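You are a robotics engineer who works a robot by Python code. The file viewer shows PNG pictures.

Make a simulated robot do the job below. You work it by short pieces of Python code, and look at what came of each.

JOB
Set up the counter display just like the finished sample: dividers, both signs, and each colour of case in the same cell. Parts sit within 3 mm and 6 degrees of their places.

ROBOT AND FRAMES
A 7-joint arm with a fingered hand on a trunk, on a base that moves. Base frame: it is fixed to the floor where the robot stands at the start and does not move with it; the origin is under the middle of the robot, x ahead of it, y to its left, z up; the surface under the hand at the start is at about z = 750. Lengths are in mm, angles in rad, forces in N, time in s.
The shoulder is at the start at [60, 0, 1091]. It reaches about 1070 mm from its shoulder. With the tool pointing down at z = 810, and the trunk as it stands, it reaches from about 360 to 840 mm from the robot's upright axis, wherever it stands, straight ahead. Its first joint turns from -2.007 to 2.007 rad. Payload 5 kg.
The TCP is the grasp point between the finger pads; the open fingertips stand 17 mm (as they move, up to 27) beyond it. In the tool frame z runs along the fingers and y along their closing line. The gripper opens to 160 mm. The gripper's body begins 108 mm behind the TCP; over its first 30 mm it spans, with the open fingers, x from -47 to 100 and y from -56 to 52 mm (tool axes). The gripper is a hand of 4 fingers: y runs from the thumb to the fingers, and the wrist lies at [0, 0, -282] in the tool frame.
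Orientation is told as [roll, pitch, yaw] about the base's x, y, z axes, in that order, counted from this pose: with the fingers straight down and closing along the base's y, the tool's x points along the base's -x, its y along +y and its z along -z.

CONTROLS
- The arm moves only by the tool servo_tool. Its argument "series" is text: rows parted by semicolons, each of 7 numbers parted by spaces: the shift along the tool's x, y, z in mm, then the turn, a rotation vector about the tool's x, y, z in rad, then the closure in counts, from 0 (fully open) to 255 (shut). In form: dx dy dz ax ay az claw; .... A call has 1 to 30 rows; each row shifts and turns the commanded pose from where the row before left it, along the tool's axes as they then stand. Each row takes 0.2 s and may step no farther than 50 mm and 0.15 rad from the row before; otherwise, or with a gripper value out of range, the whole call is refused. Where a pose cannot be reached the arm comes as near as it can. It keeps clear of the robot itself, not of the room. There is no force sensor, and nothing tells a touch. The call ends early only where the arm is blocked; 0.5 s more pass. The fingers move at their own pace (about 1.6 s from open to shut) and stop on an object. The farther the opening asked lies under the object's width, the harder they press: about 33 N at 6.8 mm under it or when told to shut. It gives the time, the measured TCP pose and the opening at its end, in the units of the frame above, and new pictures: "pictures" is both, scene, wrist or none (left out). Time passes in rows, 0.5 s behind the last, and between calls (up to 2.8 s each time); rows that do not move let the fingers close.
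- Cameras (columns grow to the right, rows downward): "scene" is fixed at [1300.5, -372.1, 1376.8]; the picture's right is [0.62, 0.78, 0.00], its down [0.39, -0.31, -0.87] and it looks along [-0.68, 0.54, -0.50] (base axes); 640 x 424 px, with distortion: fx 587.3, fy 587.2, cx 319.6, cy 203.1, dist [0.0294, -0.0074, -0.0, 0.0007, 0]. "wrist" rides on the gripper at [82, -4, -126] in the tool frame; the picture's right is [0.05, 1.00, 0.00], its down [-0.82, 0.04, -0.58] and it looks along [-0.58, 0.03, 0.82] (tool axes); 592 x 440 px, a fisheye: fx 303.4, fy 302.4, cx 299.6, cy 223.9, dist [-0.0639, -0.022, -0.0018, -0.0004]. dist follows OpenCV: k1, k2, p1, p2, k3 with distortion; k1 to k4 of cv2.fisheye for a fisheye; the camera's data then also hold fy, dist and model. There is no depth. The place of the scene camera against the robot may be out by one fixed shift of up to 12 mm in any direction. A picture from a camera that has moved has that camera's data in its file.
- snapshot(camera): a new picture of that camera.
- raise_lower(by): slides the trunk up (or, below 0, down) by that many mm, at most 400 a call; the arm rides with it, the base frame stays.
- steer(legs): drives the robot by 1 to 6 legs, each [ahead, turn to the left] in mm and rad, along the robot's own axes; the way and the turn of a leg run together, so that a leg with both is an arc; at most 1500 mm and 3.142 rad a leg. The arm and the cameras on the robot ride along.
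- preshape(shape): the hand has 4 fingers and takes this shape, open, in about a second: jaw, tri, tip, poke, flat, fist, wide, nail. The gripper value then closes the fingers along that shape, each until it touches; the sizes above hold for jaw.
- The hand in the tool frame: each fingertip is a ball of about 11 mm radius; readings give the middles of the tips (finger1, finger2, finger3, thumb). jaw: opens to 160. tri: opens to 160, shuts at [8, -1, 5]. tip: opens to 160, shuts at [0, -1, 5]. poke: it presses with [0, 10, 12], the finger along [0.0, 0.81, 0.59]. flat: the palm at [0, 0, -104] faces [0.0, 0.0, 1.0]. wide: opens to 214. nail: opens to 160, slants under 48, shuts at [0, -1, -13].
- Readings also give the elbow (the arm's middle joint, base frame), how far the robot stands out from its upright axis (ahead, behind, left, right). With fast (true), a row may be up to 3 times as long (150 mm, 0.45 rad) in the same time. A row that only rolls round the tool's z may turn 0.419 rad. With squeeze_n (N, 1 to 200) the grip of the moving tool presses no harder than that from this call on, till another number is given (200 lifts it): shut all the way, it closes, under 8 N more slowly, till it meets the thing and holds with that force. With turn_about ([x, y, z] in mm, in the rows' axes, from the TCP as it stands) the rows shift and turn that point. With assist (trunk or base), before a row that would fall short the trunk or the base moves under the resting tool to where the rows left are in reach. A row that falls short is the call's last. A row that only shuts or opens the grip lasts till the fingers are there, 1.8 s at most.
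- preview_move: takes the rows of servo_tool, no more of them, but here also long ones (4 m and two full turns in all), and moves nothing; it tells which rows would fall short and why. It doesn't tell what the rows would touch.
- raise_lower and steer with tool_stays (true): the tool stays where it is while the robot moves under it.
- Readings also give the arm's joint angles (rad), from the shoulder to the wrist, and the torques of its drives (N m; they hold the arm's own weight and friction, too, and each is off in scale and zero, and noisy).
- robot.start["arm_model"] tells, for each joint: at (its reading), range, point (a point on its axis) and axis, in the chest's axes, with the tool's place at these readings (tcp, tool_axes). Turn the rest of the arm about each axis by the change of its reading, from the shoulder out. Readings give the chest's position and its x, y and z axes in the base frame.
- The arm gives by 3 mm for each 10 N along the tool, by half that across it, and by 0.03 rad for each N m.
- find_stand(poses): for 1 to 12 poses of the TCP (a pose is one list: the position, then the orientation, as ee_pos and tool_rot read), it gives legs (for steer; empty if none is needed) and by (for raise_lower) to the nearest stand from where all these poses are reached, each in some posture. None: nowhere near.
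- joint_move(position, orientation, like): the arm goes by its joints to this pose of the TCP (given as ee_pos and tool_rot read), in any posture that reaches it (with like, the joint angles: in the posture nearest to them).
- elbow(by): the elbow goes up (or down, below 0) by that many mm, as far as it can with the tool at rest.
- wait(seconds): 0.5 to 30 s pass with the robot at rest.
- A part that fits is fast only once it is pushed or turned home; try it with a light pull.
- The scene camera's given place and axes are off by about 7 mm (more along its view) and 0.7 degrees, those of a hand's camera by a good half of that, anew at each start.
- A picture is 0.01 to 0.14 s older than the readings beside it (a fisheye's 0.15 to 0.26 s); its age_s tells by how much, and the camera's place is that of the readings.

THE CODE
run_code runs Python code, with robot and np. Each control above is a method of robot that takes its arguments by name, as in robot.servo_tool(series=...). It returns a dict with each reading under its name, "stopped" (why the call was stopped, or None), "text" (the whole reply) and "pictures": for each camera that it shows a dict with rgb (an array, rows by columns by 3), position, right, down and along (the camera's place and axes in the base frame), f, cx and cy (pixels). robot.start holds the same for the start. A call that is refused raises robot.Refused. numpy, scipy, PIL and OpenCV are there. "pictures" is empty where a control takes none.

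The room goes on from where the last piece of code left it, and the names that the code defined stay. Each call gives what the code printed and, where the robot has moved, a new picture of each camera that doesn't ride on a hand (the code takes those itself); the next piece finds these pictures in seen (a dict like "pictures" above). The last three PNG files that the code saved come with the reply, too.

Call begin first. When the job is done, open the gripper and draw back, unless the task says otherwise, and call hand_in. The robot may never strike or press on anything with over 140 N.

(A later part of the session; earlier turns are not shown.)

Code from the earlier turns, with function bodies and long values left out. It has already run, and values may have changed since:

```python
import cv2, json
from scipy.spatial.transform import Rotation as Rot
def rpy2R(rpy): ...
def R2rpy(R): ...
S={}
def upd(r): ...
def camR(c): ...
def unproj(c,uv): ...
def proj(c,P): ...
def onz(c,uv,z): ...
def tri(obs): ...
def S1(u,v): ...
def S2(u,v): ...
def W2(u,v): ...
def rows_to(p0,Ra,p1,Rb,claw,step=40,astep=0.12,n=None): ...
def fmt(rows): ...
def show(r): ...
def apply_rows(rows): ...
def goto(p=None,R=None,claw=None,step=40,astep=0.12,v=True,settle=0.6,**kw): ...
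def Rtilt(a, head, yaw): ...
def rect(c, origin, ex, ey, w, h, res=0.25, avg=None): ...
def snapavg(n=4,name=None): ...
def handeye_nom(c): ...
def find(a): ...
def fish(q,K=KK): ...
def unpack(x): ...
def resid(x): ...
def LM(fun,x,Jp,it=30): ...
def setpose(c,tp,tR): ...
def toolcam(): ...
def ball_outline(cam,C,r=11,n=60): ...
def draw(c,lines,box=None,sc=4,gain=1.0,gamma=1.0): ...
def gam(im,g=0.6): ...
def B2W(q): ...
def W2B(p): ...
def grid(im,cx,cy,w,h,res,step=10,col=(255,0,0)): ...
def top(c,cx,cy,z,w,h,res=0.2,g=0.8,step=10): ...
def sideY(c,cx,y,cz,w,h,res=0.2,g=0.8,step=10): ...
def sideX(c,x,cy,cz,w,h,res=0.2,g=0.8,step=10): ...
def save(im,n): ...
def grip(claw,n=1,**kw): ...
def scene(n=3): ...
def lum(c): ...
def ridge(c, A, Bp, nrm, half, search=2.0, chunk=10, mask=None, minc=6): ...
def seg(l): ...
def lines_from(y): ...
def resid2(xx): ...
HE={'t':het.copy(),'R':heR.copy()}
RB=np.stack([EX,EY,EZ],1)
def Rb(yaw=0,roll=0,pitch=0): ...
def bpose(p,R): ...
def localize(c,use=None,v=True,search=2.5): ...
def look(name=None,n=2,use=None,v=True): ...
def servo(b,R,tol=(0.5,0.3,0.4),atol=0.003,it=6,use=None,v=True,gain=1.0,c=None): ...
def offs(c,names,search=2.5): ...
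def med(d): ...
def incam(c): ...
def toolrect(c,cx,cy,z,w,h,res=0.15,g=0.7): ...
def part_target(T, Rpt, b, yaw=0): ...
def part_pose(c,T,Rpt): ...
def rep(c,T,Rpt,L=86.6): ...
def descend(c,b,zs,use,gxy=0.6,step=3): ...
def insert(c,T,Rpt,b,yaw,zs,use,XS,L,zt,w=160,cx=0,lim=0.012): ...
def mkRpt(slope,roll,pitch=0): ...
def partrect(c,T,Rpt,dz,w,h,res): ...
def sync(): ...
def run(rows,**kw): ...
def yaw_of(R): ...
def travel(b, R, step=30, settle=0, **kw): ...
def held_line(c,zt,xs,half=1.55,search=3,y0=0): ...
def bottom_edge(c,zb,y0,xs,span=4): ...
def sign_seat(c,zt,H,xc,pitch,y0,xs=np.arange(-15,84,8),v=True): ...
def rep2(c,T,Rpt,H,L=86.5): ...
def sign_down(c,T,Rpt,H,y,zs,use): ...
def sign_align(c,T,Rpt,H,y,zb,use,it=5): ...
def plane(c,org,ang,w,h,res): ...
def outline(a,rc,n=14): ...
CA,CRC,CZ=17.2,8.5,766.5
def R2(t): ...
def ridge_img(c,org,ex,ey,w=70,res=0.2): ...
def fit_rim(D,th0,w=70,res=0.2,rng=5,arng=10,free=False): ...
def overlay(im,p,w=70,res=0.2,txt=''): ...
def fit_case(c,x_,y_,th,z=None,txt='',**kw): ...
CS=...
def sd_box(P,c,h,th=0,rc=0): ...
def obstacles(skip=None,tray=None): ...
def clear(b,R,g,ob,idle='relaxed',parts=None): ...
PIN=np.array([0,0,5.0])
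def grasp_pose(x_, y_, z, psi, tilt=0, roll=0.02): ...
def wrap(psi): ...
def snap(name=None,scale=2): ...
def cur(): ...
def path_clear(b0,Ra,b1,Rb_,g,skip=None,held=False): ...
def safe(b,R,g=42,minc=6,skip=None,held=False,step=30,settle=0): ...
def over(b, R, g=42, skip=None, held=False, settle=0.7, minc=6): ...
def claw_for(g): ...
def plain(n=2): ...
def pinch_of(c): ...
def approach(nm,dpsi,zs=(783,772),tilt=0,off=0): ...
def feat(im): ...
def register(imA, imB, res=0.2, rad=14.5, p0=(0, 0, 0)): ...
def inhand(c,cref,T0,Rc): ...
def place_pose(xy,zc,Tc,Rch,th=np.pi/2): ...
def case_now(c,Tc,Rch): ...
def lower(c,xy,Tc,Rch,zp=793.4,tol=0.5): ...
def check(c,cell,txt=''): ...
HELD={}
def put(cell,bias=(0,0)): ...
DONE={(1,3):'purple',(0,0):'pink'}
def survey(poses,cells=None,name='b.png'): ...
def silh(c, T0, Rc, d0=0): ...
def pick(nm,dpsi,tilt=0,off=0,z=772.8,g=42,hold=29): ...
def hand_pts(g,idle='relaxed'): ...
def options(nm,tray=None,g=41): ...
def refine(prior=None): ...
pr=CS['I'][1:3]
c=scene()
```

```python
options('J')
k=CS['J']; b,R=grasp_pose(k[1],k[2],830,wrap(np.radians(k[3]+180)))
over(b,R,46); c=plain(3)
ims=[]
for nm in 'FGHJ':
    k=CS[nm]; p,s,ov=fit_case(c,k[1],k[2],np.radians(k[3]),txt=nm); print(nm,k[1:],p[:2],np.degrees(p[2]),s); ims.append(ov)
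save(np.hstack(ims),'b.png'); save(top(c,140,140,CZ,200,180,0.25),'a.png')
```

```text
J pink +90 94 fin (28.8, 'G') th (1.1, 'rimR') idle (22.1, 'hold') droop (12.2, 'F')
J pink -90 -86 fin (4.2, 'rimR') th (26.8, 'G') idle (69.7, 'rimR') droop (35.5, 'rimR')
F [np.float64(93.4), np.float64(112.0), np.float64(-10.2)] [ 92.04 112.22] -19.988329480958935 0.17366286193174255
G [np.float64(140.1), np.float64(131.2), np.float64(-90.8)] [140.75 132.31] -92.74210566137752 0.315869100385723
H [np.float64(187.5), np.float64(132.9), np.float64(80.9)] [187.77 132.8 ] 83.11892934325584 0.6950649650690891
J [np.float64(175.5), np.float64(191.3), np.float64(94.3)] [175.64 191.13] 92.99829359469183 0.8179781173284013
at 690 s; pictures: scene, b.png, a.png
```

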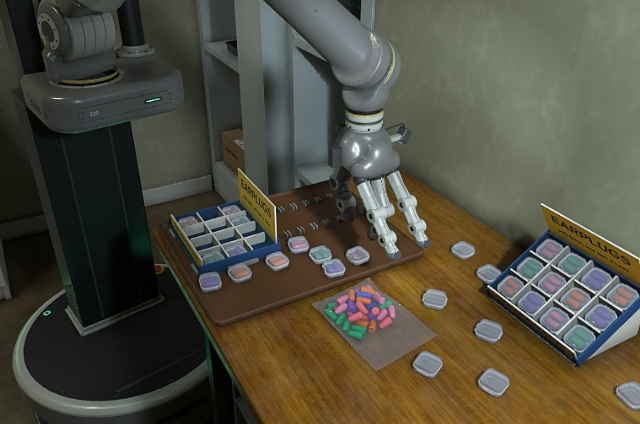

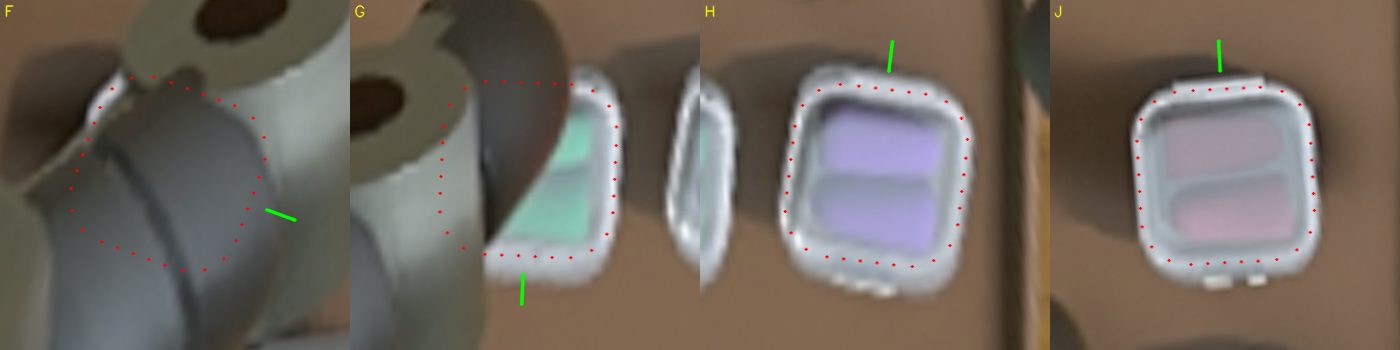

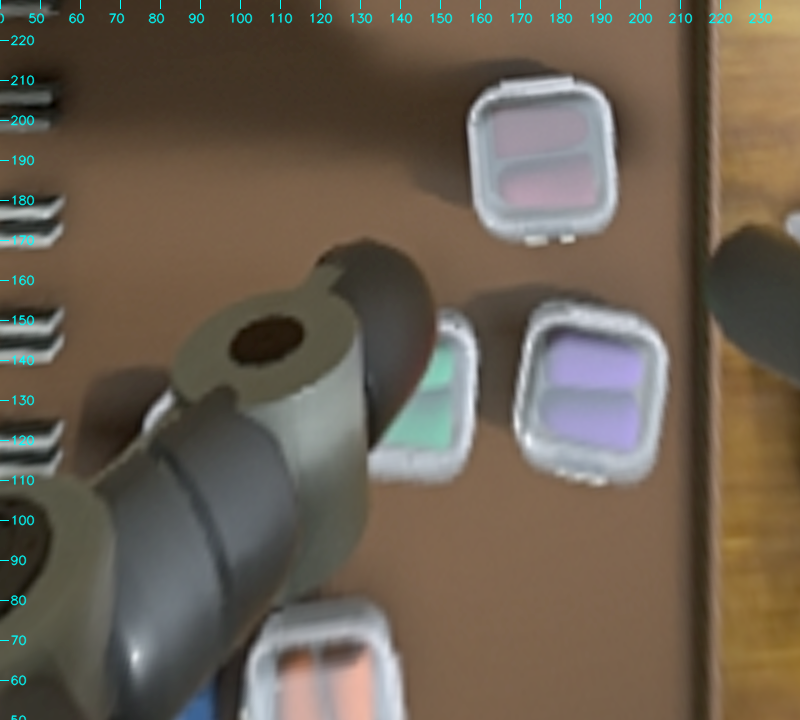

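```python
CS['J'][1:]=[175.6,191.2,93.3]
pr=CS['J'][1:3]; pick('J',180); refine(pr)
```

```text
J model clearance {'finger': (3.5, 'rimR'), 'thumb': (27.3, 'G'), 'idle': (70.1, 'rimR'), 'palm': (89.9, 'BS'), 'cam': (128.5, 'rimB')} droop (36.2, 'rimR')
  pinch [175.72 192.69 798.81] case [175.08 191.28] 95.0 score 0.82 cmd-act [-0.13 -1.48 -1.81]
  pinch [175.53 190.98 781.14] case [175.78 190.88] 93.4 score 0.81 cmd-act [-0.58 -1.18 -0.96]
  pinch [176.16 191.06 772.79] case [175.34 191.17] 95.4 score 0.81 cmd-act [-0.97 -1.36 -0.95]
  opening 31.5 [[29.8, 103.2, 1.0], [0.4, 24.6, 6.0], [-30.0, 102.0, 0.8], [0.5, -28.3, 4.5]]
  opening 31.4 [[29.8, 95.1, 4.6], [0.4, 24.6, 6.0], [-29.6, 94.5, 5.3], [0.5, -28.3, 4.5]]
  in hand shift [ 0.47 -1.1 ] 3.1 corr 0.456
  Tc [ 0.74  0.29 11.29]
Traceback (most recent call last):
  File "code101", line 2, in <module>
    pr=CS['J'][1:3]; pick('J',180); refine(pr)
                     ~~~~^^^^^^^^^
  File "code90", line 22, in pick
    if not(27<S['r']['opening']<40) or s<0.7: raise RuntimeError('grip doubtful')
                                              ^^^^^^^^^^^^^^^^^^^^^^^^^^^^^^^^^^^
RuntimeError: grip doubtful
at 703 s; pictures: scene, b.png
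```

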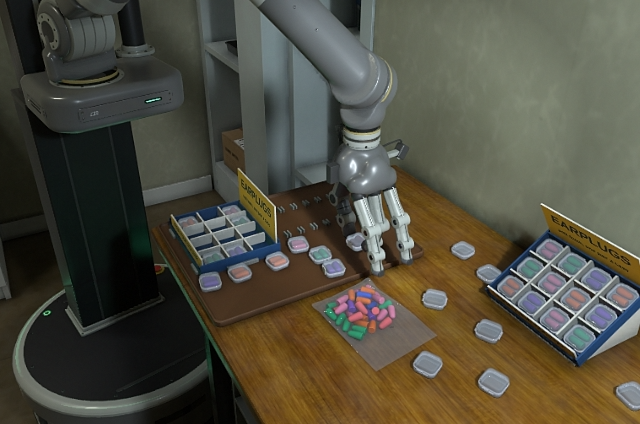

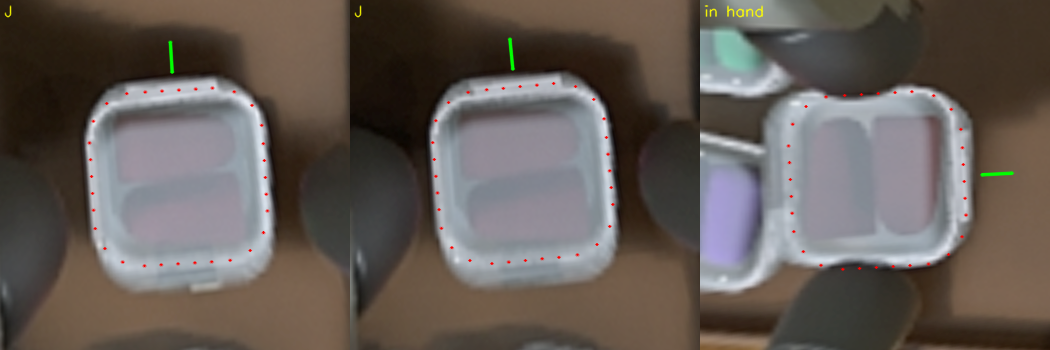

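```python
CS.pop('J')
T0,Rc=HELD['T0'],HELD['Rc']
A=rect(incam(HELD['cref']),T0,Rc[:,0],Rc[:,1],70,70,0.1); Bi=rect(incam(HELD['c']),T0,Rc[:,0],Rc[:,1],70,70,0.1)
save(np.hstack([grid(gam(A,0.9),0,0,70,70,0.1,5,(0,255,255)),grid(gam(Bi,0.9),0,0,70,70,0.1,5,(0,255,255))]),'a.png'); print(T0,Rc)
```

```text
[ 0.27 -0.81 11.27] [[ 1.    0.01  0.  ]
 [ 0.01 -1.    0.02]
 [ 0.   -0.02 -1.  ]]
at 703 s; pictures: a.png
```

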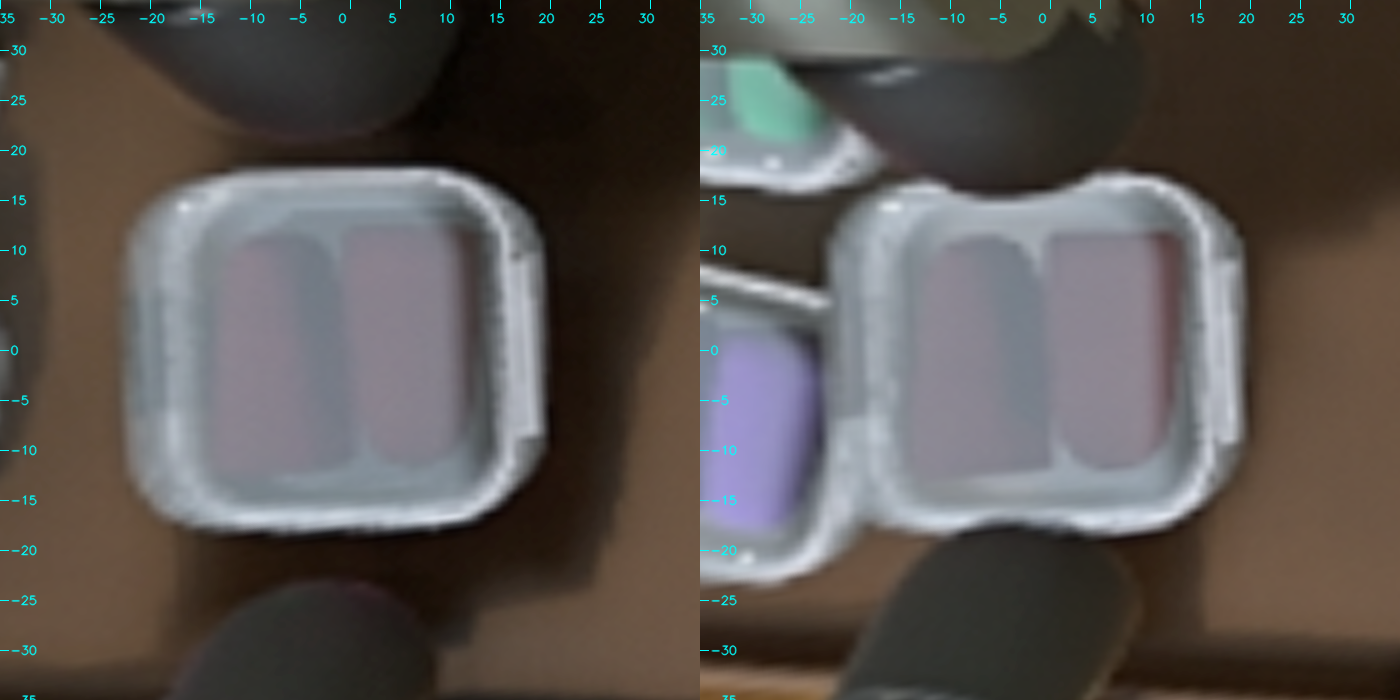

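```python
HELD['Tc']=T0+Rc[:,:2]@np.array([0.0,-0.3]); HELD['Rch']=Rc@Rot.from_euler('z',np.radians(0.2)).as_matrix()
refine(pr)
put((2,2)); DONE[2,2]='pink'
```

```text
outline [[-0.61, 0.12], [-0.73, 0.18]] before grip [[-0.61, 0.07], [-0.53, 0.25]] was -0.0
  prior -0.11
  now -0.24 [ 0.03 -0.51 11.28]
place clearance {'finger': (1.4, 'wx45'), 'thumb': (0.7, 'wx0'), 'idle': (8.3, 'E'), 'palm': (87.3, 'BS'), 'cam': (58.5, 'BS')} (30.3, 'C')
loc [ 22.39 -37.95 815.72] ang mrad [    2.4   -16.5 -1564.7] sig [0.09 0.06 0.12] mad 0.2 {'left': 11, 'right': 14, 'backin': 13, 'backout': 3, 'frontin': 2, 'LF': 14, 'LB': 20, 'SL': 8, 'SM': 5, 'SR': 15, 'BS': 2, 'FS': 7} d [ 0.41 -0.84 -0.1 ]
  in hand shift [ 0.39 -0.46] 1.7 corr -0.015
  before release: case [ 22.14 -44.64 787.4 ] 90.1 pinch z 793.7 cmd-act [-0.44 -1.21 -0.21] sig [0.08 0.05 0.12]
  landed (2, 2) off [-0.55 -0.6 ] turn 0.7 score 0.8
  signs {'BS': None, 'FS': 0.2} q7 0.195
at 718 s; pictures: scene, b.png, a.png
```

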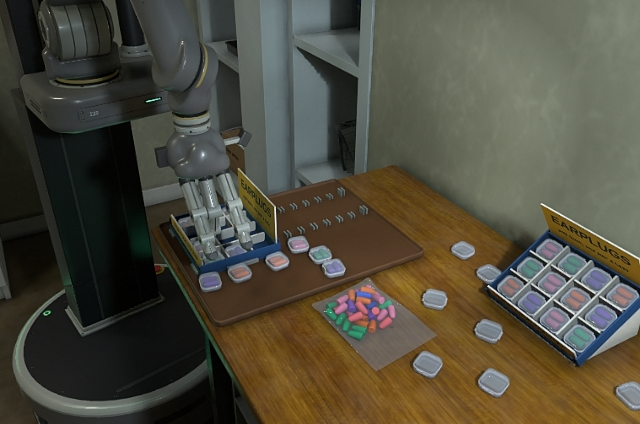

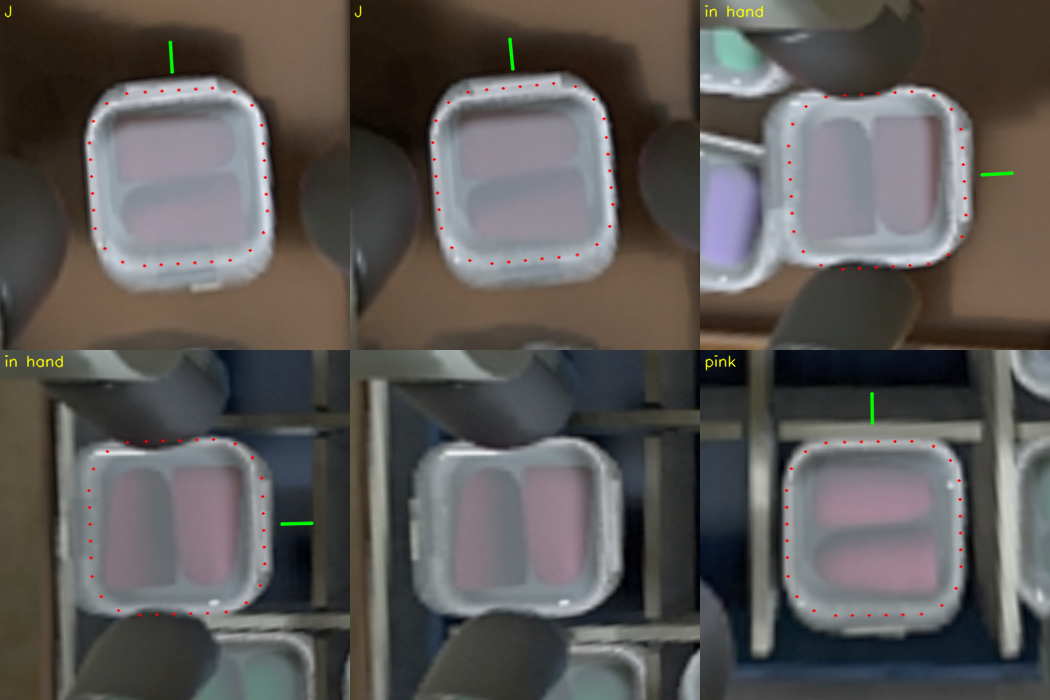

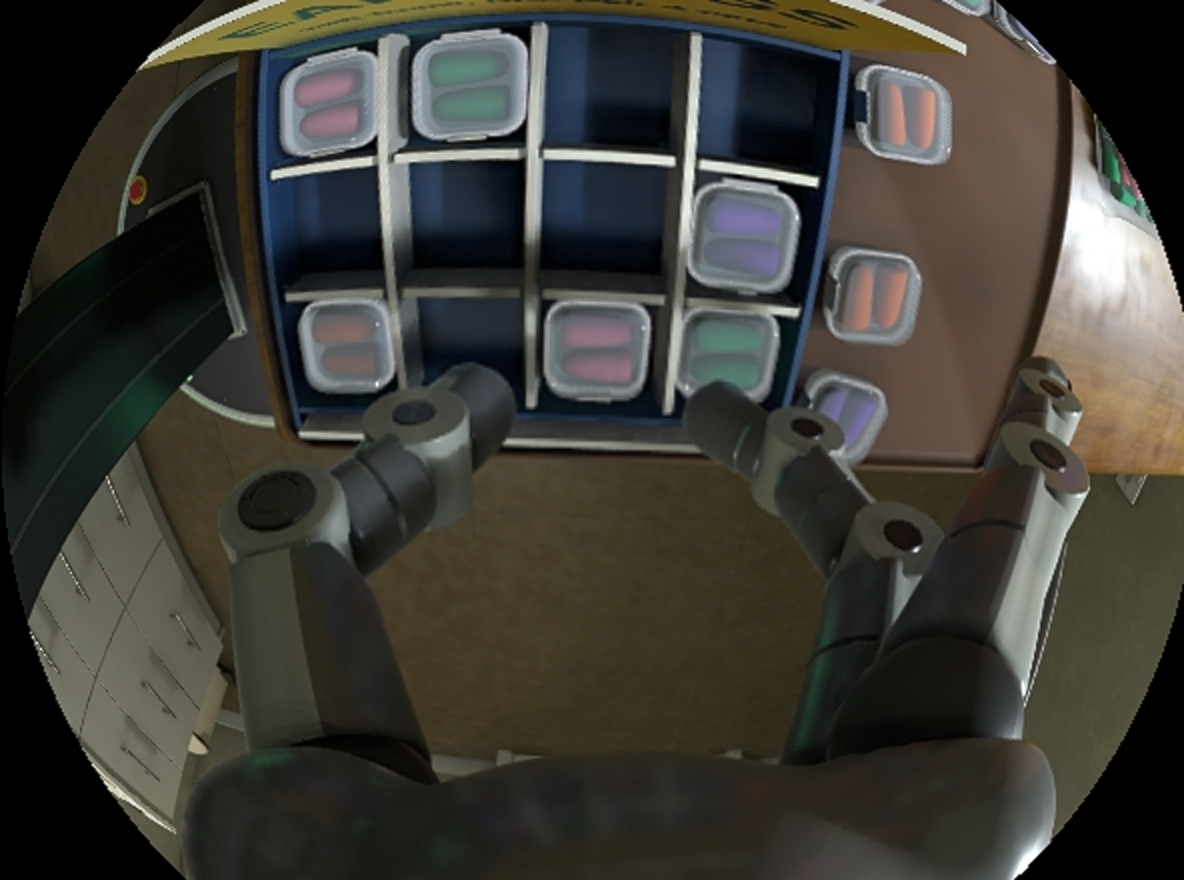

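```python
for nm in CS: options(nm)
print()
def fullopt(nm,d,g=41,tilts=(0,-0.15,-0.3,0.15,0.3),tray=None):
    k=(CS if tray is None else tray)[nm]
    for t in tilts:
        psi=wrap(np.radians(k[3]+d)); b,R=grasp_pose(k[1],k[2],773.2,psi,t); ob=obstacles(nm,tray)
        print(nm,d,t,round(np.degrees(psi)),clear(b,R,g,ob),clear(b,R,g,ob,'droop')['idle'])
fullopt('G',90,44); fullopt('G',-90,44); fullopt('H',90,44); fullopt('H',-90,44)
```

```text
A orange +90 7 fin (0.4, 'F') th (6.3, 'C') idle (26.0, 'BS') droop (-8.0, 'G')
A orange -90 -173 fin (5.7, 'C') th (-1.0, 'F') idle (9.3, 'FS') droop (-2.3, 'C')
F pink tabB -100 fin (-2.7, 'G') th (0.7, 'hold') idle (16.5, 'H') droop (-10.9, 'H')
G green tabA -1 fin (25.1, 'H') th (8.7, 'A') idle (45.0, 'rimR') droop (36.1, 'rimR')
G green tabB -181 fin (8.0, 'A') th (24.1, 'H') idle (11.7, 'C') droop (-10.6, 'A')
H purple tabA -189 fin (20.3, 'G') th (13.7, 'rimR') idle (15.5, 'C') droop (-7.7, 'A')
H purple tabB -9 fin (15.8, 'rimR') th (19.2, 'G') idle (25.3, 'rimR') droop (4.6, 'rimR')

G 90 0 -1 {'finger': (25.1, 'H'), 'thumb': (8.7, 'A'), 'idle': (45.0, 'rimR'), 'palm': (35.4, 'BS'), 'cam': (53.5, 'BS')} (36.1, 'rimR')
G 90 -0.15 -1 {'finger': (25.1, 'H'), 'thumb': (9.2, 'A'), 'idle': (39.8, 'rimR'), 'palm': (48.1, 'BS'), 'cam': (60.1, 'BS')} (35.3, 'rimR')
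G 90 -0.3 -1 {'finger': (25.1, 'H'), 'thumb': (9.6, 'A'), 'idle': (35.1, 'rimR'), 'palm': (61.9, 'BS'), 'cam': (69.1, 'BS')} (34.2, 'rimR')
G 90 0.15 -1 {'finger': (25.1, 'H'), 'thumb': (8.1, 'A'), 'idle': (43.3, 'rimB'), 'palm': (25.1, 'BS'), 'cam': (44.1, 'BS')} (38.0, 'rimR')
G 90 0.3 -1 {'finger': (25.1, 'H'), 'thumb': (7.5, 'A'), 'idle': (40.7, 'rimB'), 'palm': (17.4, 'BS'), 'cam': (35.0, 'BS')} (40.7, 'rimR')
G -90 0 -181 {'finger': (8.0, 'A'), 'thumb': (24.1, 'H'), 'idle': (11.7, 'C'), 'palm': (39.9, 'BS'), 'cam': (114.6, 'H')} (-10.6, 'A')
G -90 -0.15 -181 {'finger': (7.3, 'A'), 'thumb': (24.1, 'H'), 'idle': (-1.9, 'BS'), 'palm': (30.3, 'BS'), 'cam': (109.5, 'BS')} (-10.8, 'A')
G -90 -0.3 -181 {'finger': (6.5, 'A'), 'thumb': (24.1, 'H'), 'idle': (-10.5, 'BS'), 'palm': (23.3, 'BS'), 'cam': (97.0, 'BS')} (-13.6, 'BS')
G -90 0.15 -181 {'finger': (8.7, 'A'), 'thumb': (24.1, 'H'), 'idle': (15.5, 'C'), 'palm': (52.0, 'BS'), 'cam': (104.7, 'H')} (-6.5, 'A')
G -90 0.3 -181 {'finger': (9.3, 'A'), 'thumb': (24.0, 'H'), 'idle': (18.9, 'C'), 'palm': (65.4, 'BS'), 'cam': (95.0, 'H')} (-2.1, 'A')
H 90 0 -189 {'finger': (20.3, 'G'), 'thumb': (13.7, 'rimR'), 'idle': (15.5, 'C'), 'palm': (68.5, 'BS'), 'cam': (129.6, 'rimR')} (-7.7, 'A')
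H 90 -0.15 -189 {'finger': (20.3, 'G'), 'thumb': (13.7, 'rimR'), 'idle': (11.6, 'C'), 'palm': (53.1, 'BS'), 'cam': (134.9, 'rimR')} (-8.4, 'A')
H 90 -0.3 -189 {'finger': (20.3, 'G'), 'thumb': (13.7, 'rimR'), 'idle': (8.1, 'C'), 'palm': (39.3, 'BS'), 'cam': (130.7, 'BS')} (-9.8, 'A')
H 90 0.15 -189 {'finger': (20.3, 'G'), 'thumb': (13.7, 'rimR'), 'idle': (19.6, 'C'), 'palm': (84.5, 'BS'), 'cam': (124.1, 'rimR')} (-5.1, 'A')
H 90 0.3 -189 {'finger': (20.3, 'G'), 'thumb': (13.7, 'rimR'), 'idle': (16.3, 'rimR'), 'palm': (100.6, 'BS'), 'cam': (118.7, 'rimR')} (-0.8, 'A')
H -90 0 -9 {'finger': (15.8, 'rimR'), 'thumb': (19.2, 'G'), 'idle': (25.3, 'rimR'), 'palm': (63.9, 'BS'), 'cam': (65.2, 'BS')} (4.6, 'rimR')
H -90 -0.15 -9 {'finger': (15.9, 'rimR'), 'thumb': (19.2, 'G'), 'idle': (22.5, 'rimR'), 'palm': (80.4, 'BS'), 'cam': (76.3, 'BS')} (1.4, 'rimR')
H -90 -0.3 -9 {'finger': (15.8, 'rimR'), 'thumb': (19.2, 'G'), 'idle': (19.7, 'rimR'), 'palm': (96.9, 'BS'), 'cam': (89.9, 'BS')} (-1.4, 'rimR')
H -90 0.15 -9 {'finger': (15.8, 'rimR'), 'thumb': (19.2, 'G'), 'idle': (28.0, 'rimR'), 'palm': (47.8, 'BS'), 'cam': (57.9, 'BS')} (8.0, 'rimR')
H -90 0.3 -9 {'finger': (15.8, 'rimR'), 'thumb': (19.0, 'G'), 'idle': (30.5, 'rimR'), 'palm': (33.0, 'BS'), 'cam': (52.4, 'BS')} (11.4, 'rimR')
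at 718 s; pictures: none, as the robot has not moved
```

```python
def pick2(nm,dpsi,**kw):
    try: pick(nm,dpsi,**kw)
    except RuntimeError as e:
        if 'doubtful' in str(e) and 27<S['r']['opening']<40:
            print('  low match; using pre-grip pose'); CS.pop(nm); HELD['Tc']=HELD['T0'].copy(); HELD['Rch']=HELD['Rc'].copy(); HELD['low']=True
        else: raise
def show_hand():
    T0,Rc=HELD['T0'],HELD['Rc']
    A=rect(incam(HELD['cref']),T0,Rc[:,0],Rc[:,1],70,70,0.1); Bi=rect(incam(HELD['c']),T0,Rc[:,0],Rc[:,1],70,70,0.1)
    save(np.hstack([grid(gam(A,0.9),0,0,70,70,0.1,5,(0,255,255)),grid(gam(Bi,0.9),0,0,70,70,0.1,5,(0,255,255))]),'a.png')
def setdown(x_,y_,thd,dz=0.8,g=45):
    Tc,Rch=HELD['Tc'],HELD['Rch']; th=np.radians(thd); nm=HELD['nm']
    b2,R=place_pose([x_,y_],CZ+dz,Tc,Rch,th); b,_=place_pose([x_,y_],CZ+22,Tc,Rch,th)
    m=clear(b2,R,g,obstacles()); d=clear(b2,R,32,obstacles(),'droop')['idle']; print('setdown clearance',m,d)
    if min(min(v[0] for v in m.values()),d[0])<3: raise RuntimeError('no room')
    if np.linalg.norm(cur()[0][:2]-b[:2])<140 and abs(yaw_of(R)-yaw_of(cur()[1]))<0.5: safe(b,R,31,5,None,True,step=12,settle=0.6)
    else: over(b,R,31,held=True)
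    for z in (CZ+5,CZ+dz):
        c=plain(1); b3,_=place_pose([x_,y_],z,Tc,Rch,th); goto(S['cp']+B2W(b3)-c['ep'],step=4,v=False)
    c=plain(1); print('  case',case_now(c,Tc,Rch),'pinch',pinch_of(c))
    grip(claw_for(g)); goto(S['cp']+[0,0,28],step=7,v=False); c=plain(2)
    p,s,ov=fit_case(c,x_,y_,th,txt=nm); print('  lies at',p[:2],round(np.degrees(p[2]),1),'score',round(s,2))
    CS[nm]=[HELD['k'][0],p[0],p[1],np.degrees(p[2])]; save(np.hstack(HELD['ims'][-2:]+[ov]),'b.png')
pick2('G',90,g=45,hold=30); show_hand()
```

```text
G model clearance {'finger': (25.3, 'H'), 'thumb': (8.1, 'A'), 'idle': (44.8, 'rimR'), 'palm': (35.0, 'BS'), 'cam': (53.2, 'BS')} droop (36.0, 'rimR')
  pinch [139.15 131.91 797.16] case [140.29 131.71] -93.4 score 0.67 cmd-act [ 0.95 -0.69 -0.16]
  pinch [140.55 131.72 783.03] case [140.36 131.92] -93.7 score 0.67 cmd-act [ 0.68 -0.69 -1.19]
  pinch [141.48 133.05 772.03] case [140.66 132.95] -88.8 score 0.63 cmd-act [-0.43 -1.83 -0.42]
  opening 32.2 [[30.8, 102.3, 0.2], [0.5, 25.8, 6.5], [-29.7, 100.9, 2.7], [0.8, -27.8, 3.7]]
  opening 30.1 [[30.4, 109.7, -4.0], [-0.1, 25.3, 7.1], [-30.4, 111.1, -4.1], [0.0, -27.3, 4.2]]
  in hand shift [-0.18 -1.09] -0.7 corr 0.97
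  Tc [ 1.76 -0.88 10.51]
at 733 s; pictures: scene, b.png, a.png
```

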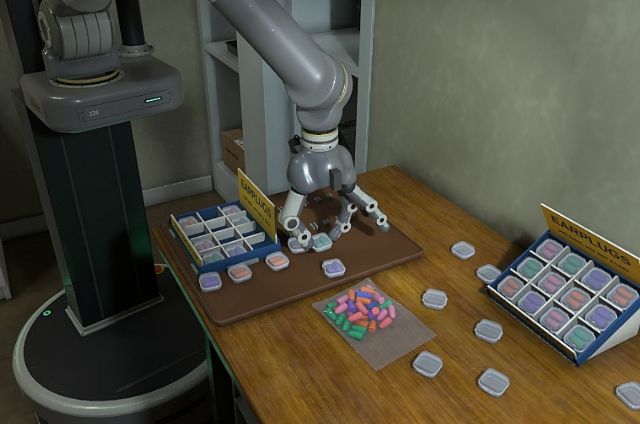

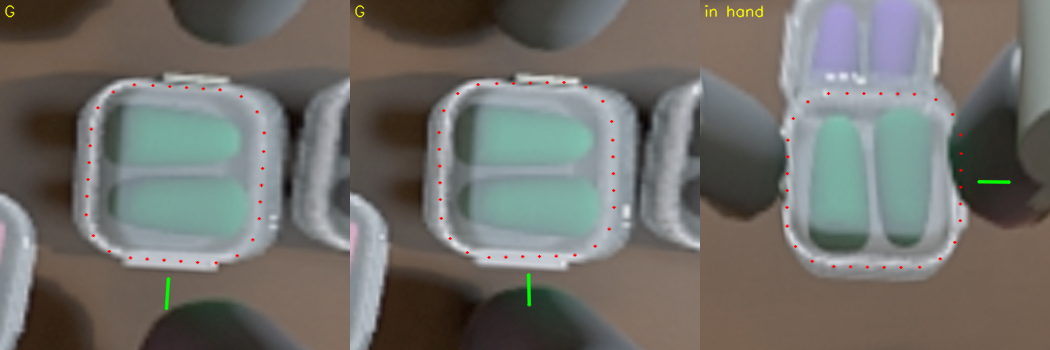

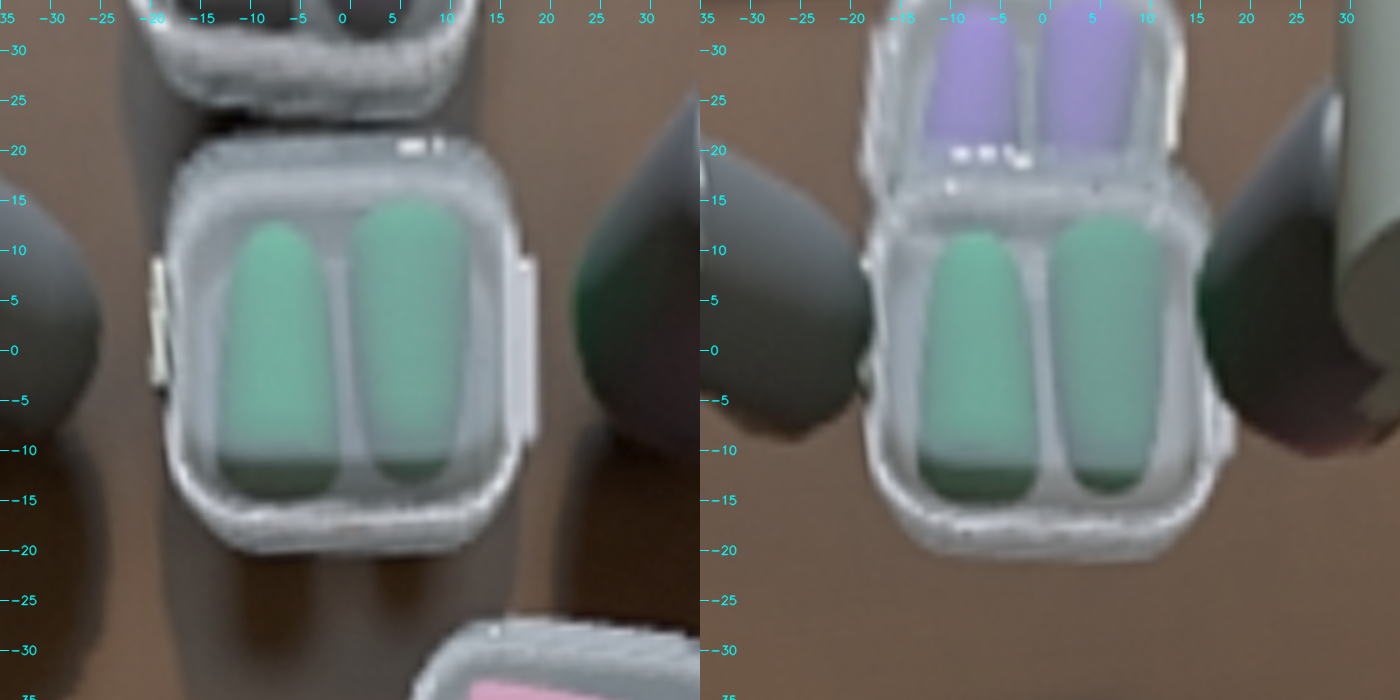

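```python
setdown(150,188,-90); options('G'); options('F'); options('H')
```

```text
setdown clearance {'finger': (56.1, 'rimR'), 'thumb': (7.3, 'H'), 'idle': (21.8, 'rimB'), 'palm': (75.4, 'BS'), 'cam': (97.3, 'BS')} (11.2, 'rimB')
  case (array([150.02, 187.17, 768.03]), np.float64(-90.26153004625006), array([0., 0.])) pinch [151.75 187.99 773.56]
  lies at [151.58 188.75] -84.7 score 0.64
G green +90 -85 fin (21.5, 'rimR') th (45.4, 'F') idle (49.6, 'rimR') droop (12.7, 'rimR')
G green -90 95 fin (46.4, 'F') th (21.2, 'rimR') idle (22.5, 'hold') droop (1.5, 'hold')
G green tabA 5 fin (58.6, 'rimR') th (5.3, 'H') idle (22.2, 'rimB') droop (10.1, 'rimB')
G green tabB -175 fin (6.9, 'H') th (56.8, 'rimR') idle (10.2, 'A') droop (5.0, 'H')
F pink tabA 80 fin (3.7, 'hold') th (18.7, 'A') idle (9.5, 'BS') droop (6.9, 'BS')
F pink tabB -100 fin (20.7, 'A') th (0.7, 'hold') idle (16.5, 'H') droop (-10.9, 'H')
H purple +90 81 fin (21.2, 'G') th (-2.0, 'rimR') idle (16.2, 'F') droop (-10.9, 'F')
H purple -90 -99 fin (-0.2, 'rimR') th (19.5, 'G') idle (76.6, 'rimR') droop (43.9, 'rimR')
H purple tabA -189 fin (25.5, 'rimR') th (12.7, 'G') idle (15.5, 'C') droop (-7.7, 'A')
H purple tabB -9 fin (14.6, 'G') th (23.9, 'rimR') idle (25.3, 'rimR') droop (4.6, 'rimR')
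at 742 s; pictures: scene, b.png
```

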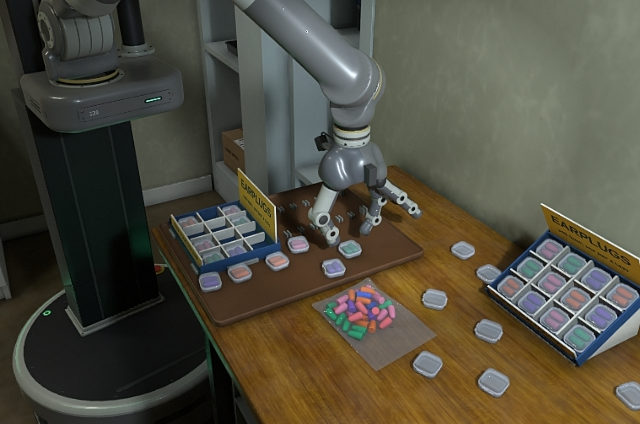

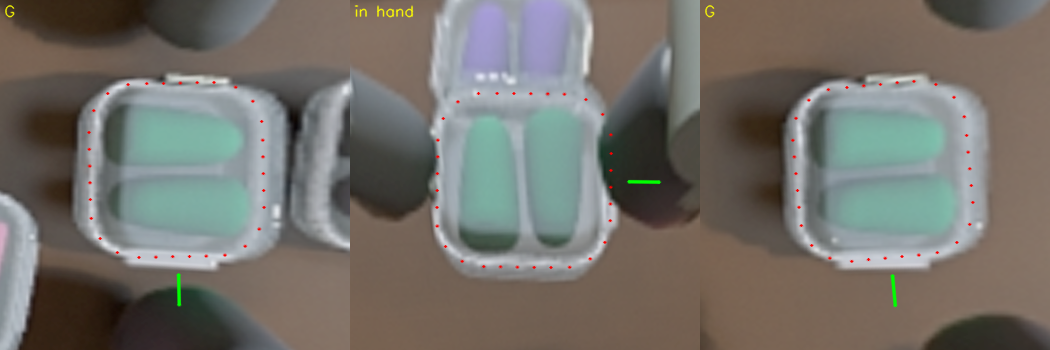

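```python
def measure(nms,psi,at=None,z=850,wide=None):
    k=CS[nms[0]]; R=Rb(np.radians(psi)); at=np.array(k[1:3] if at is None else at,float)
    b=np.r_[at,z]-(RB.T@R@HE['t'])*[1,1,0]
    over(b,R,46); c=plain(3); ims=[]; print('camera',W2B(c['position']))
    for nm in nms:
        k=CS[nm]; p,s,ov=fit_case(c,k[1],k[2],np.radians(k[3]),txt=nm); print(nm,np.round(k[1:],1),'->',p[:2],round(np.degrees(p[2]),1),'score',round(s,2)); ims.append(ov)
        if s>0.75: k[1:]=[p[0],p[1],np.degrees(p[2])]
    save(np.hstack(ims),'b.png')
    if wide: save(top(c,at[0],at[1],CZ,wide,wide,0.25),'a.png')
    return c
c=measure('GH',-89,at=(160,175),z=835,wide=200)
```

```text
camera [160.04 175.69 971.27]
G [151.6 188.7 -84.7] -> [151.24 188.83] -89.6 score 0.9
H [187.5 132.9  80.9] -> [187.51 132.6 ] 81.0 score 0.83
at 748 s; pictures: scene, b.png, a.png
```

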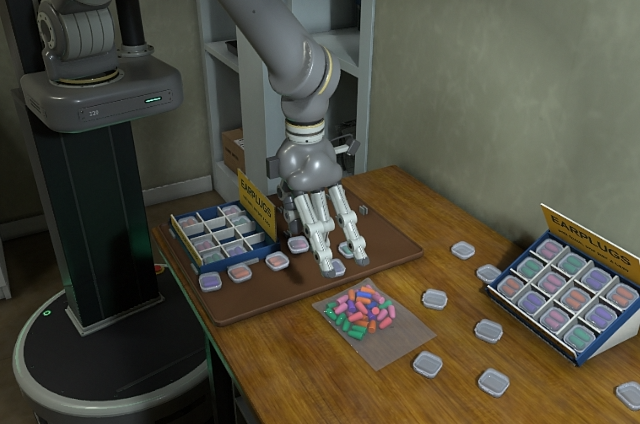

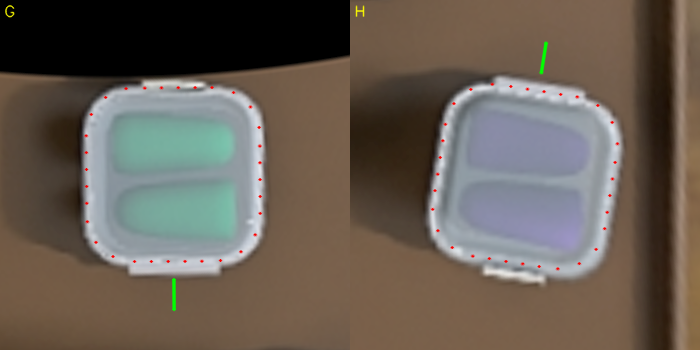

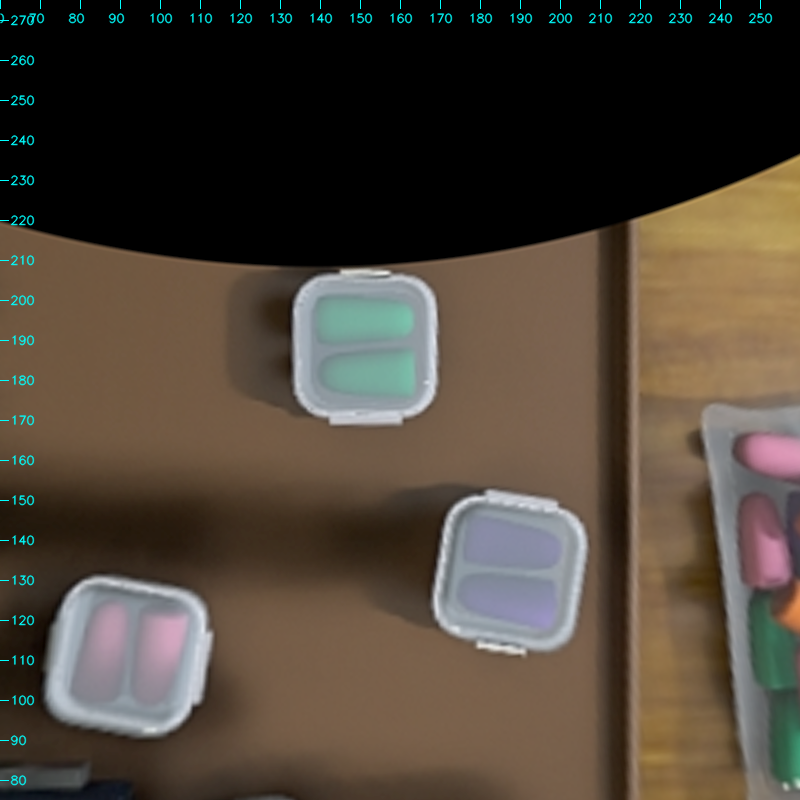

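```python
a=top(c,290,120,757,200,200,0.25)
s_=scene(); b_=top(s_,290,120,757,200,200,0.25)
save(np.hstack([a,b_]),'a.png')
s0=robot.start['pictures']['scene']['rgb']; 
save(np.hstack([cv2.resize(x[260:380,290:450],None,fx=4,fy=4,interpolation=cv2.INTER_CUBIC) for x in (s0,s_['rgb'])]),'b.png')
```

```text
at 748 s; pictures: a.png, b.png
```

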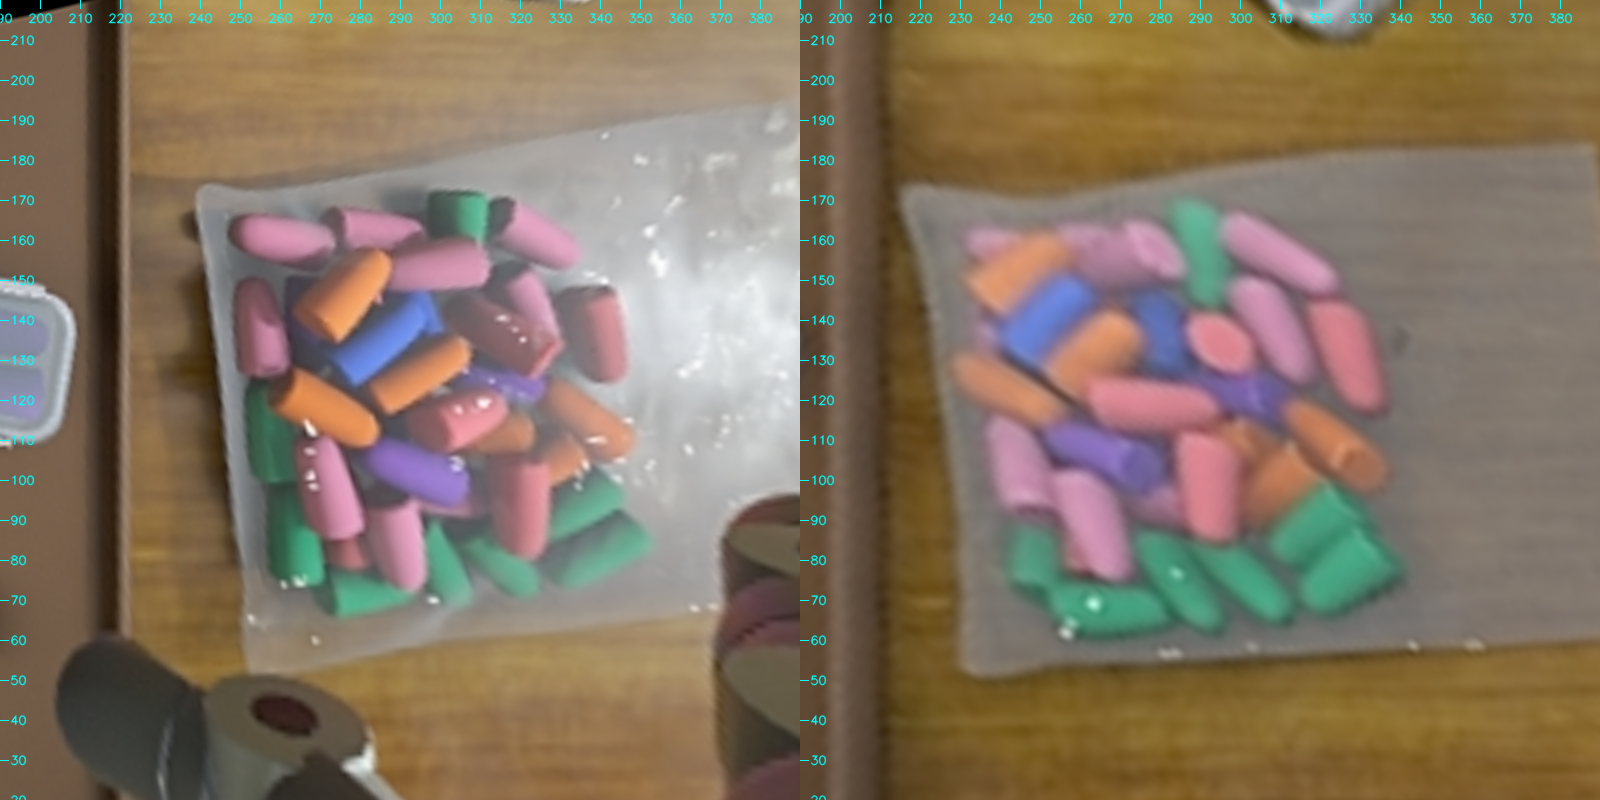

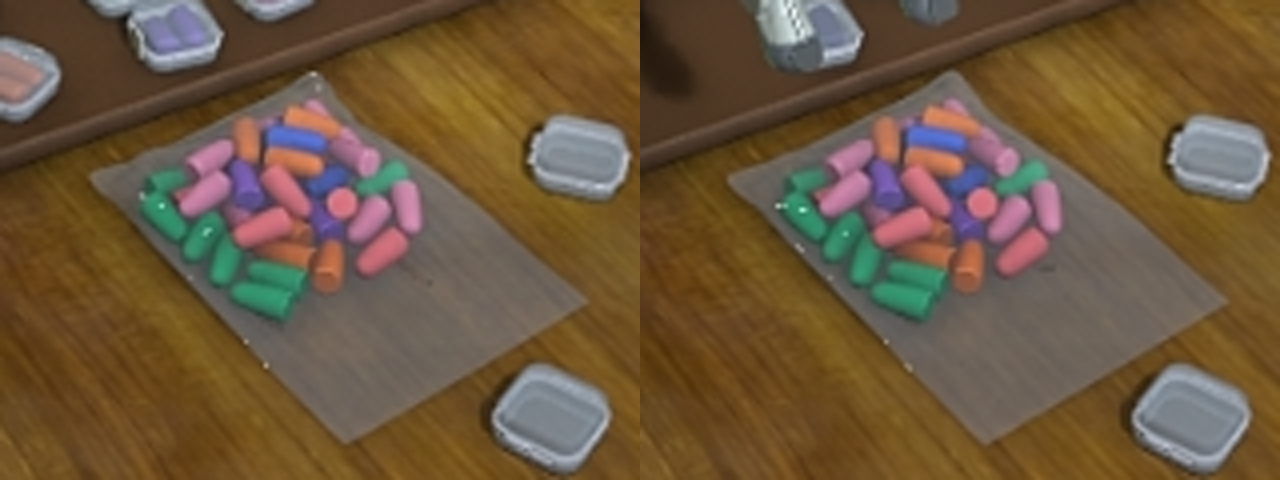

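```python
_obst=obstacles
def obstacles(skip=None,tray=None):
    ob=_obst(skip,tray); ob['bag']=([305,116,765],[66,60,16],np.radians(6),5); ob['table']=([200,100,740],[400,400,10.5],0,0); ob['empty1']=([330,235,759],[24,24,10],0,5)
    return ob
options('G'); print(); options('G',{**CS,'G':['green',150,228,-90]})
pick2('G',90,g=45,hold=30); setdown(152,230,-90)
```

```text
G green +90 -90 fin (11.9, 'table') th (10.1, 'table') idle (3.7, 'bag') droop (-17.4, 'bag')
G green -90 90 fin (11.9, 'table') th (10.1, 'table') idle (23.2, 'hold') droop (2.2, 'hold')
G green tabA 0 fin (12.0, 'table') th (8.7, 'H') idle (22.6, 'rimB') droop (11.9, 'rimB')
G green tabB -180 fin (10.4, 'H') th (10.1, 'table') idle (10.2, 'A') droop (2.4, 'F')

G green +90 -90 fin (11.9, 'table') th (10.1, 'table') idle (17.8, 'bag') droop (13.1, 'table')
G green -90 90 fin (11.9, 'table') th (10.1, 'table') idle (23.6, 'hold') droop (1.8, 'hold')
G green tabA 0 fin (12.0, 'table') th (10.1, 'table') idle (34.2, 'table') droop (7.8, 'rimB')
G green tabB -180 fin (12.0, 'table') th (10.1, 'table') idle (12.3, 'F') droop (-10.9, 'H')
G model clearance {'finger': (11.6, 'table'), 'thumb': (8.4, 'H'), 'idle': (22.2, 'rimB'), 'palm': (75.3, 'BS'), 'cam': (98.4, 'BS')} droop (11.7, 'rimB')
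  pinch [152.3  190.69 797.74] case [151.55 188.3 ] -88.5 score 0.65 cmd-act [-1.08 -1.85 -0.74]
  pinch [151.25 188.02 782.09] case [151.18 188.57] -90.3 score 0.6 cmd-act [-0.8  -1.56 -0.83]
  pinch [149.84 188.37 772.52] case [150.41 189.86] -85.3 score 0.59 cmd-act [ 0.56 -1.37 -0.55]
  opening 33.6 [[29.8, 104.9, 0.1], [0.3, 24.5, 4.8], [-30.3, 100.7, 2.1], [0.1, -28.7, 4.5]]
  opening 32.0 [[30.5, 94.2, 4.4], [0.3, 24.0, 5.5], [-30.0, 94.8, 5.1], [0.5, -28.1, 4.1]]
  in hand shift [ 1.98 -0.64] -0.3 corr 0.951
  Tc [-0.04 -1.33 11.  ]
setdown clearance {'finger': (12.0, 'table'), 'thumb': (10.3, 'table'), 'idle': (33.8, 'table'), 'palm': (111.6, 'BS'), 'cam': (127.0, 'hold')} (9.7, 'rimB')
  case (array([151.2 , 230.76, 768.23]), np.float64(-89.97774997631927), array([0., 0.])) pinch [151.11 231.99 774.25]
  lies at [152.56 232.14] -86.2 score 0.66
at 772 s; pictures: scene, b.png
```

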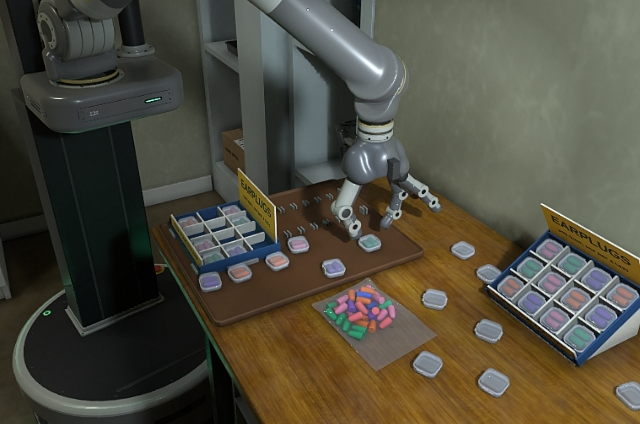

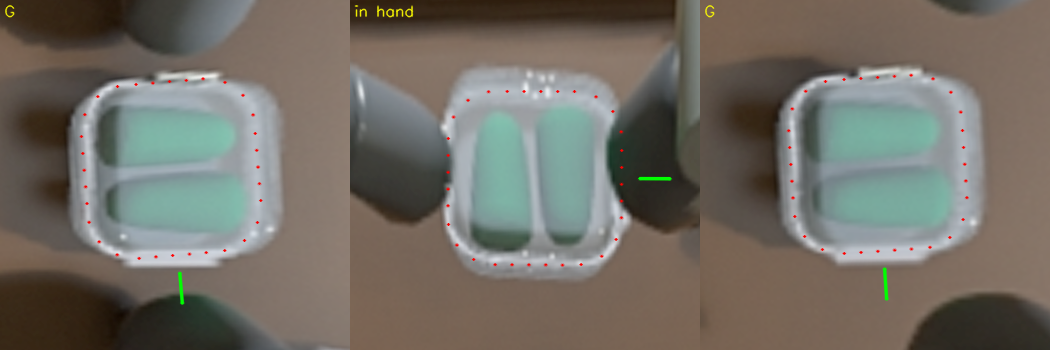

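```python
def approach(nm,dpsi,zs=(783,772),tilt=0,off=0):
    k=CS[nm]; ims=[]; c=plain(); k0=list(k)
    for z in list(zs)+[None]:
        p,s,ov=fit_case(c,k[1],k[2],np.radians(k[3]),txt=nm); ims.append(ov)
        print('  pinch',pinch_of(c),'case',p[:2],round(np.degrees(p[2]),1),'score',round(s,2),'cmd-act',RB.T@(S['cp']-c['ep']))
        if z is None: break
        if s<0.5: save(np.hstack(ims),'b.png'); raise RuntimeError('poor fit')
        if S.get('lock'):
            if np.hypot(p[0]-k0[1],p[1]-k0[2])>3.5: save(np.hstack(ims),'b.png'); raise RuntimeError('case not where measured')
            p=np.array([(p[0]+k0[1])/2,(p[1]+k0[2])/2,np.radians(k0[3])])
        k[1:]=[p[0],p[1],np.degrees(p[2])]
        b,R=grasp_pose(p[0],p[1],z,wrap(p[2]+np.radians(dpsi)),tilt); tgt=B2W(b)+off*R[:,1]
        goto(S['cp']+(tgt-c['ep']),Rot.from_rotvec(0.7*Rot.from_matrix(R@c['eR'].T).as_rotvec()).as_matrix()@S['cR'],step=4,v=False); c=plain()
    return c,ims
S['lock']=True
c=measure('G',-89,at=(152,224),z=835)
pr=CS['G'][1:3]; pick2('G',0); refine(pr); show_hand()
```

```text
camera [153.2  224.51 968.64]
G [152.6 232.1 -86.2] -> [152.59 232.14] -89.0 score 0.89
G model clearance {'finger': (11.5, 'table'), 'thumb': (9.7, 'table'), 'idle': (22.8, 'bag'), 'palm': (116.9, 'bag'), 'cam': (126.2, 'rimB')} droop (12.7, 'table')
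  pinch [154.48 232.08 798.76] case [152.63 231.1 ] -88.0 score 0.72 cmd-act [-1.91  0.06 -1.76]
  pinch [150.92 233.72 780.74] case [152.46 234.39] -89.4 score 0.68 cmd-act [-0.2  -2.01 -0.49]
  pinch [152.9  231.83 773.31] case [152.41 234.07] -89.2 score 0.71 cmd-act [-0.57 -0.61 -1.  ]
  opening 30.9 [[30.4, 102.0, 1.8], [0.8, 24.9, 5.8], [-30.0, 107.5, -1.7], [-0.3, -27.4, 3.7]]
  opening 30.9 [[29.8, 95.9, 3.8], [0.8, 24.9, 5.8], [-30.0, 95.3, 4.1], [-0.3, -27.4, 3.7]]
  in hand shift [-0.31  0.5 ] -1.2 corr 0.847
  Tc [ 2.59 -0.08 11.79]
  outline [[1.66, 0.07], [1.88, 0.1]] before grip [[1.86, 0.08], [1.88, 0.22]] was -0.31
  prior 1.62
  now 1.45 [ 0.83 -0.09 11.8 ]
at 794 s; pictures: scene, b.png, a.png
```

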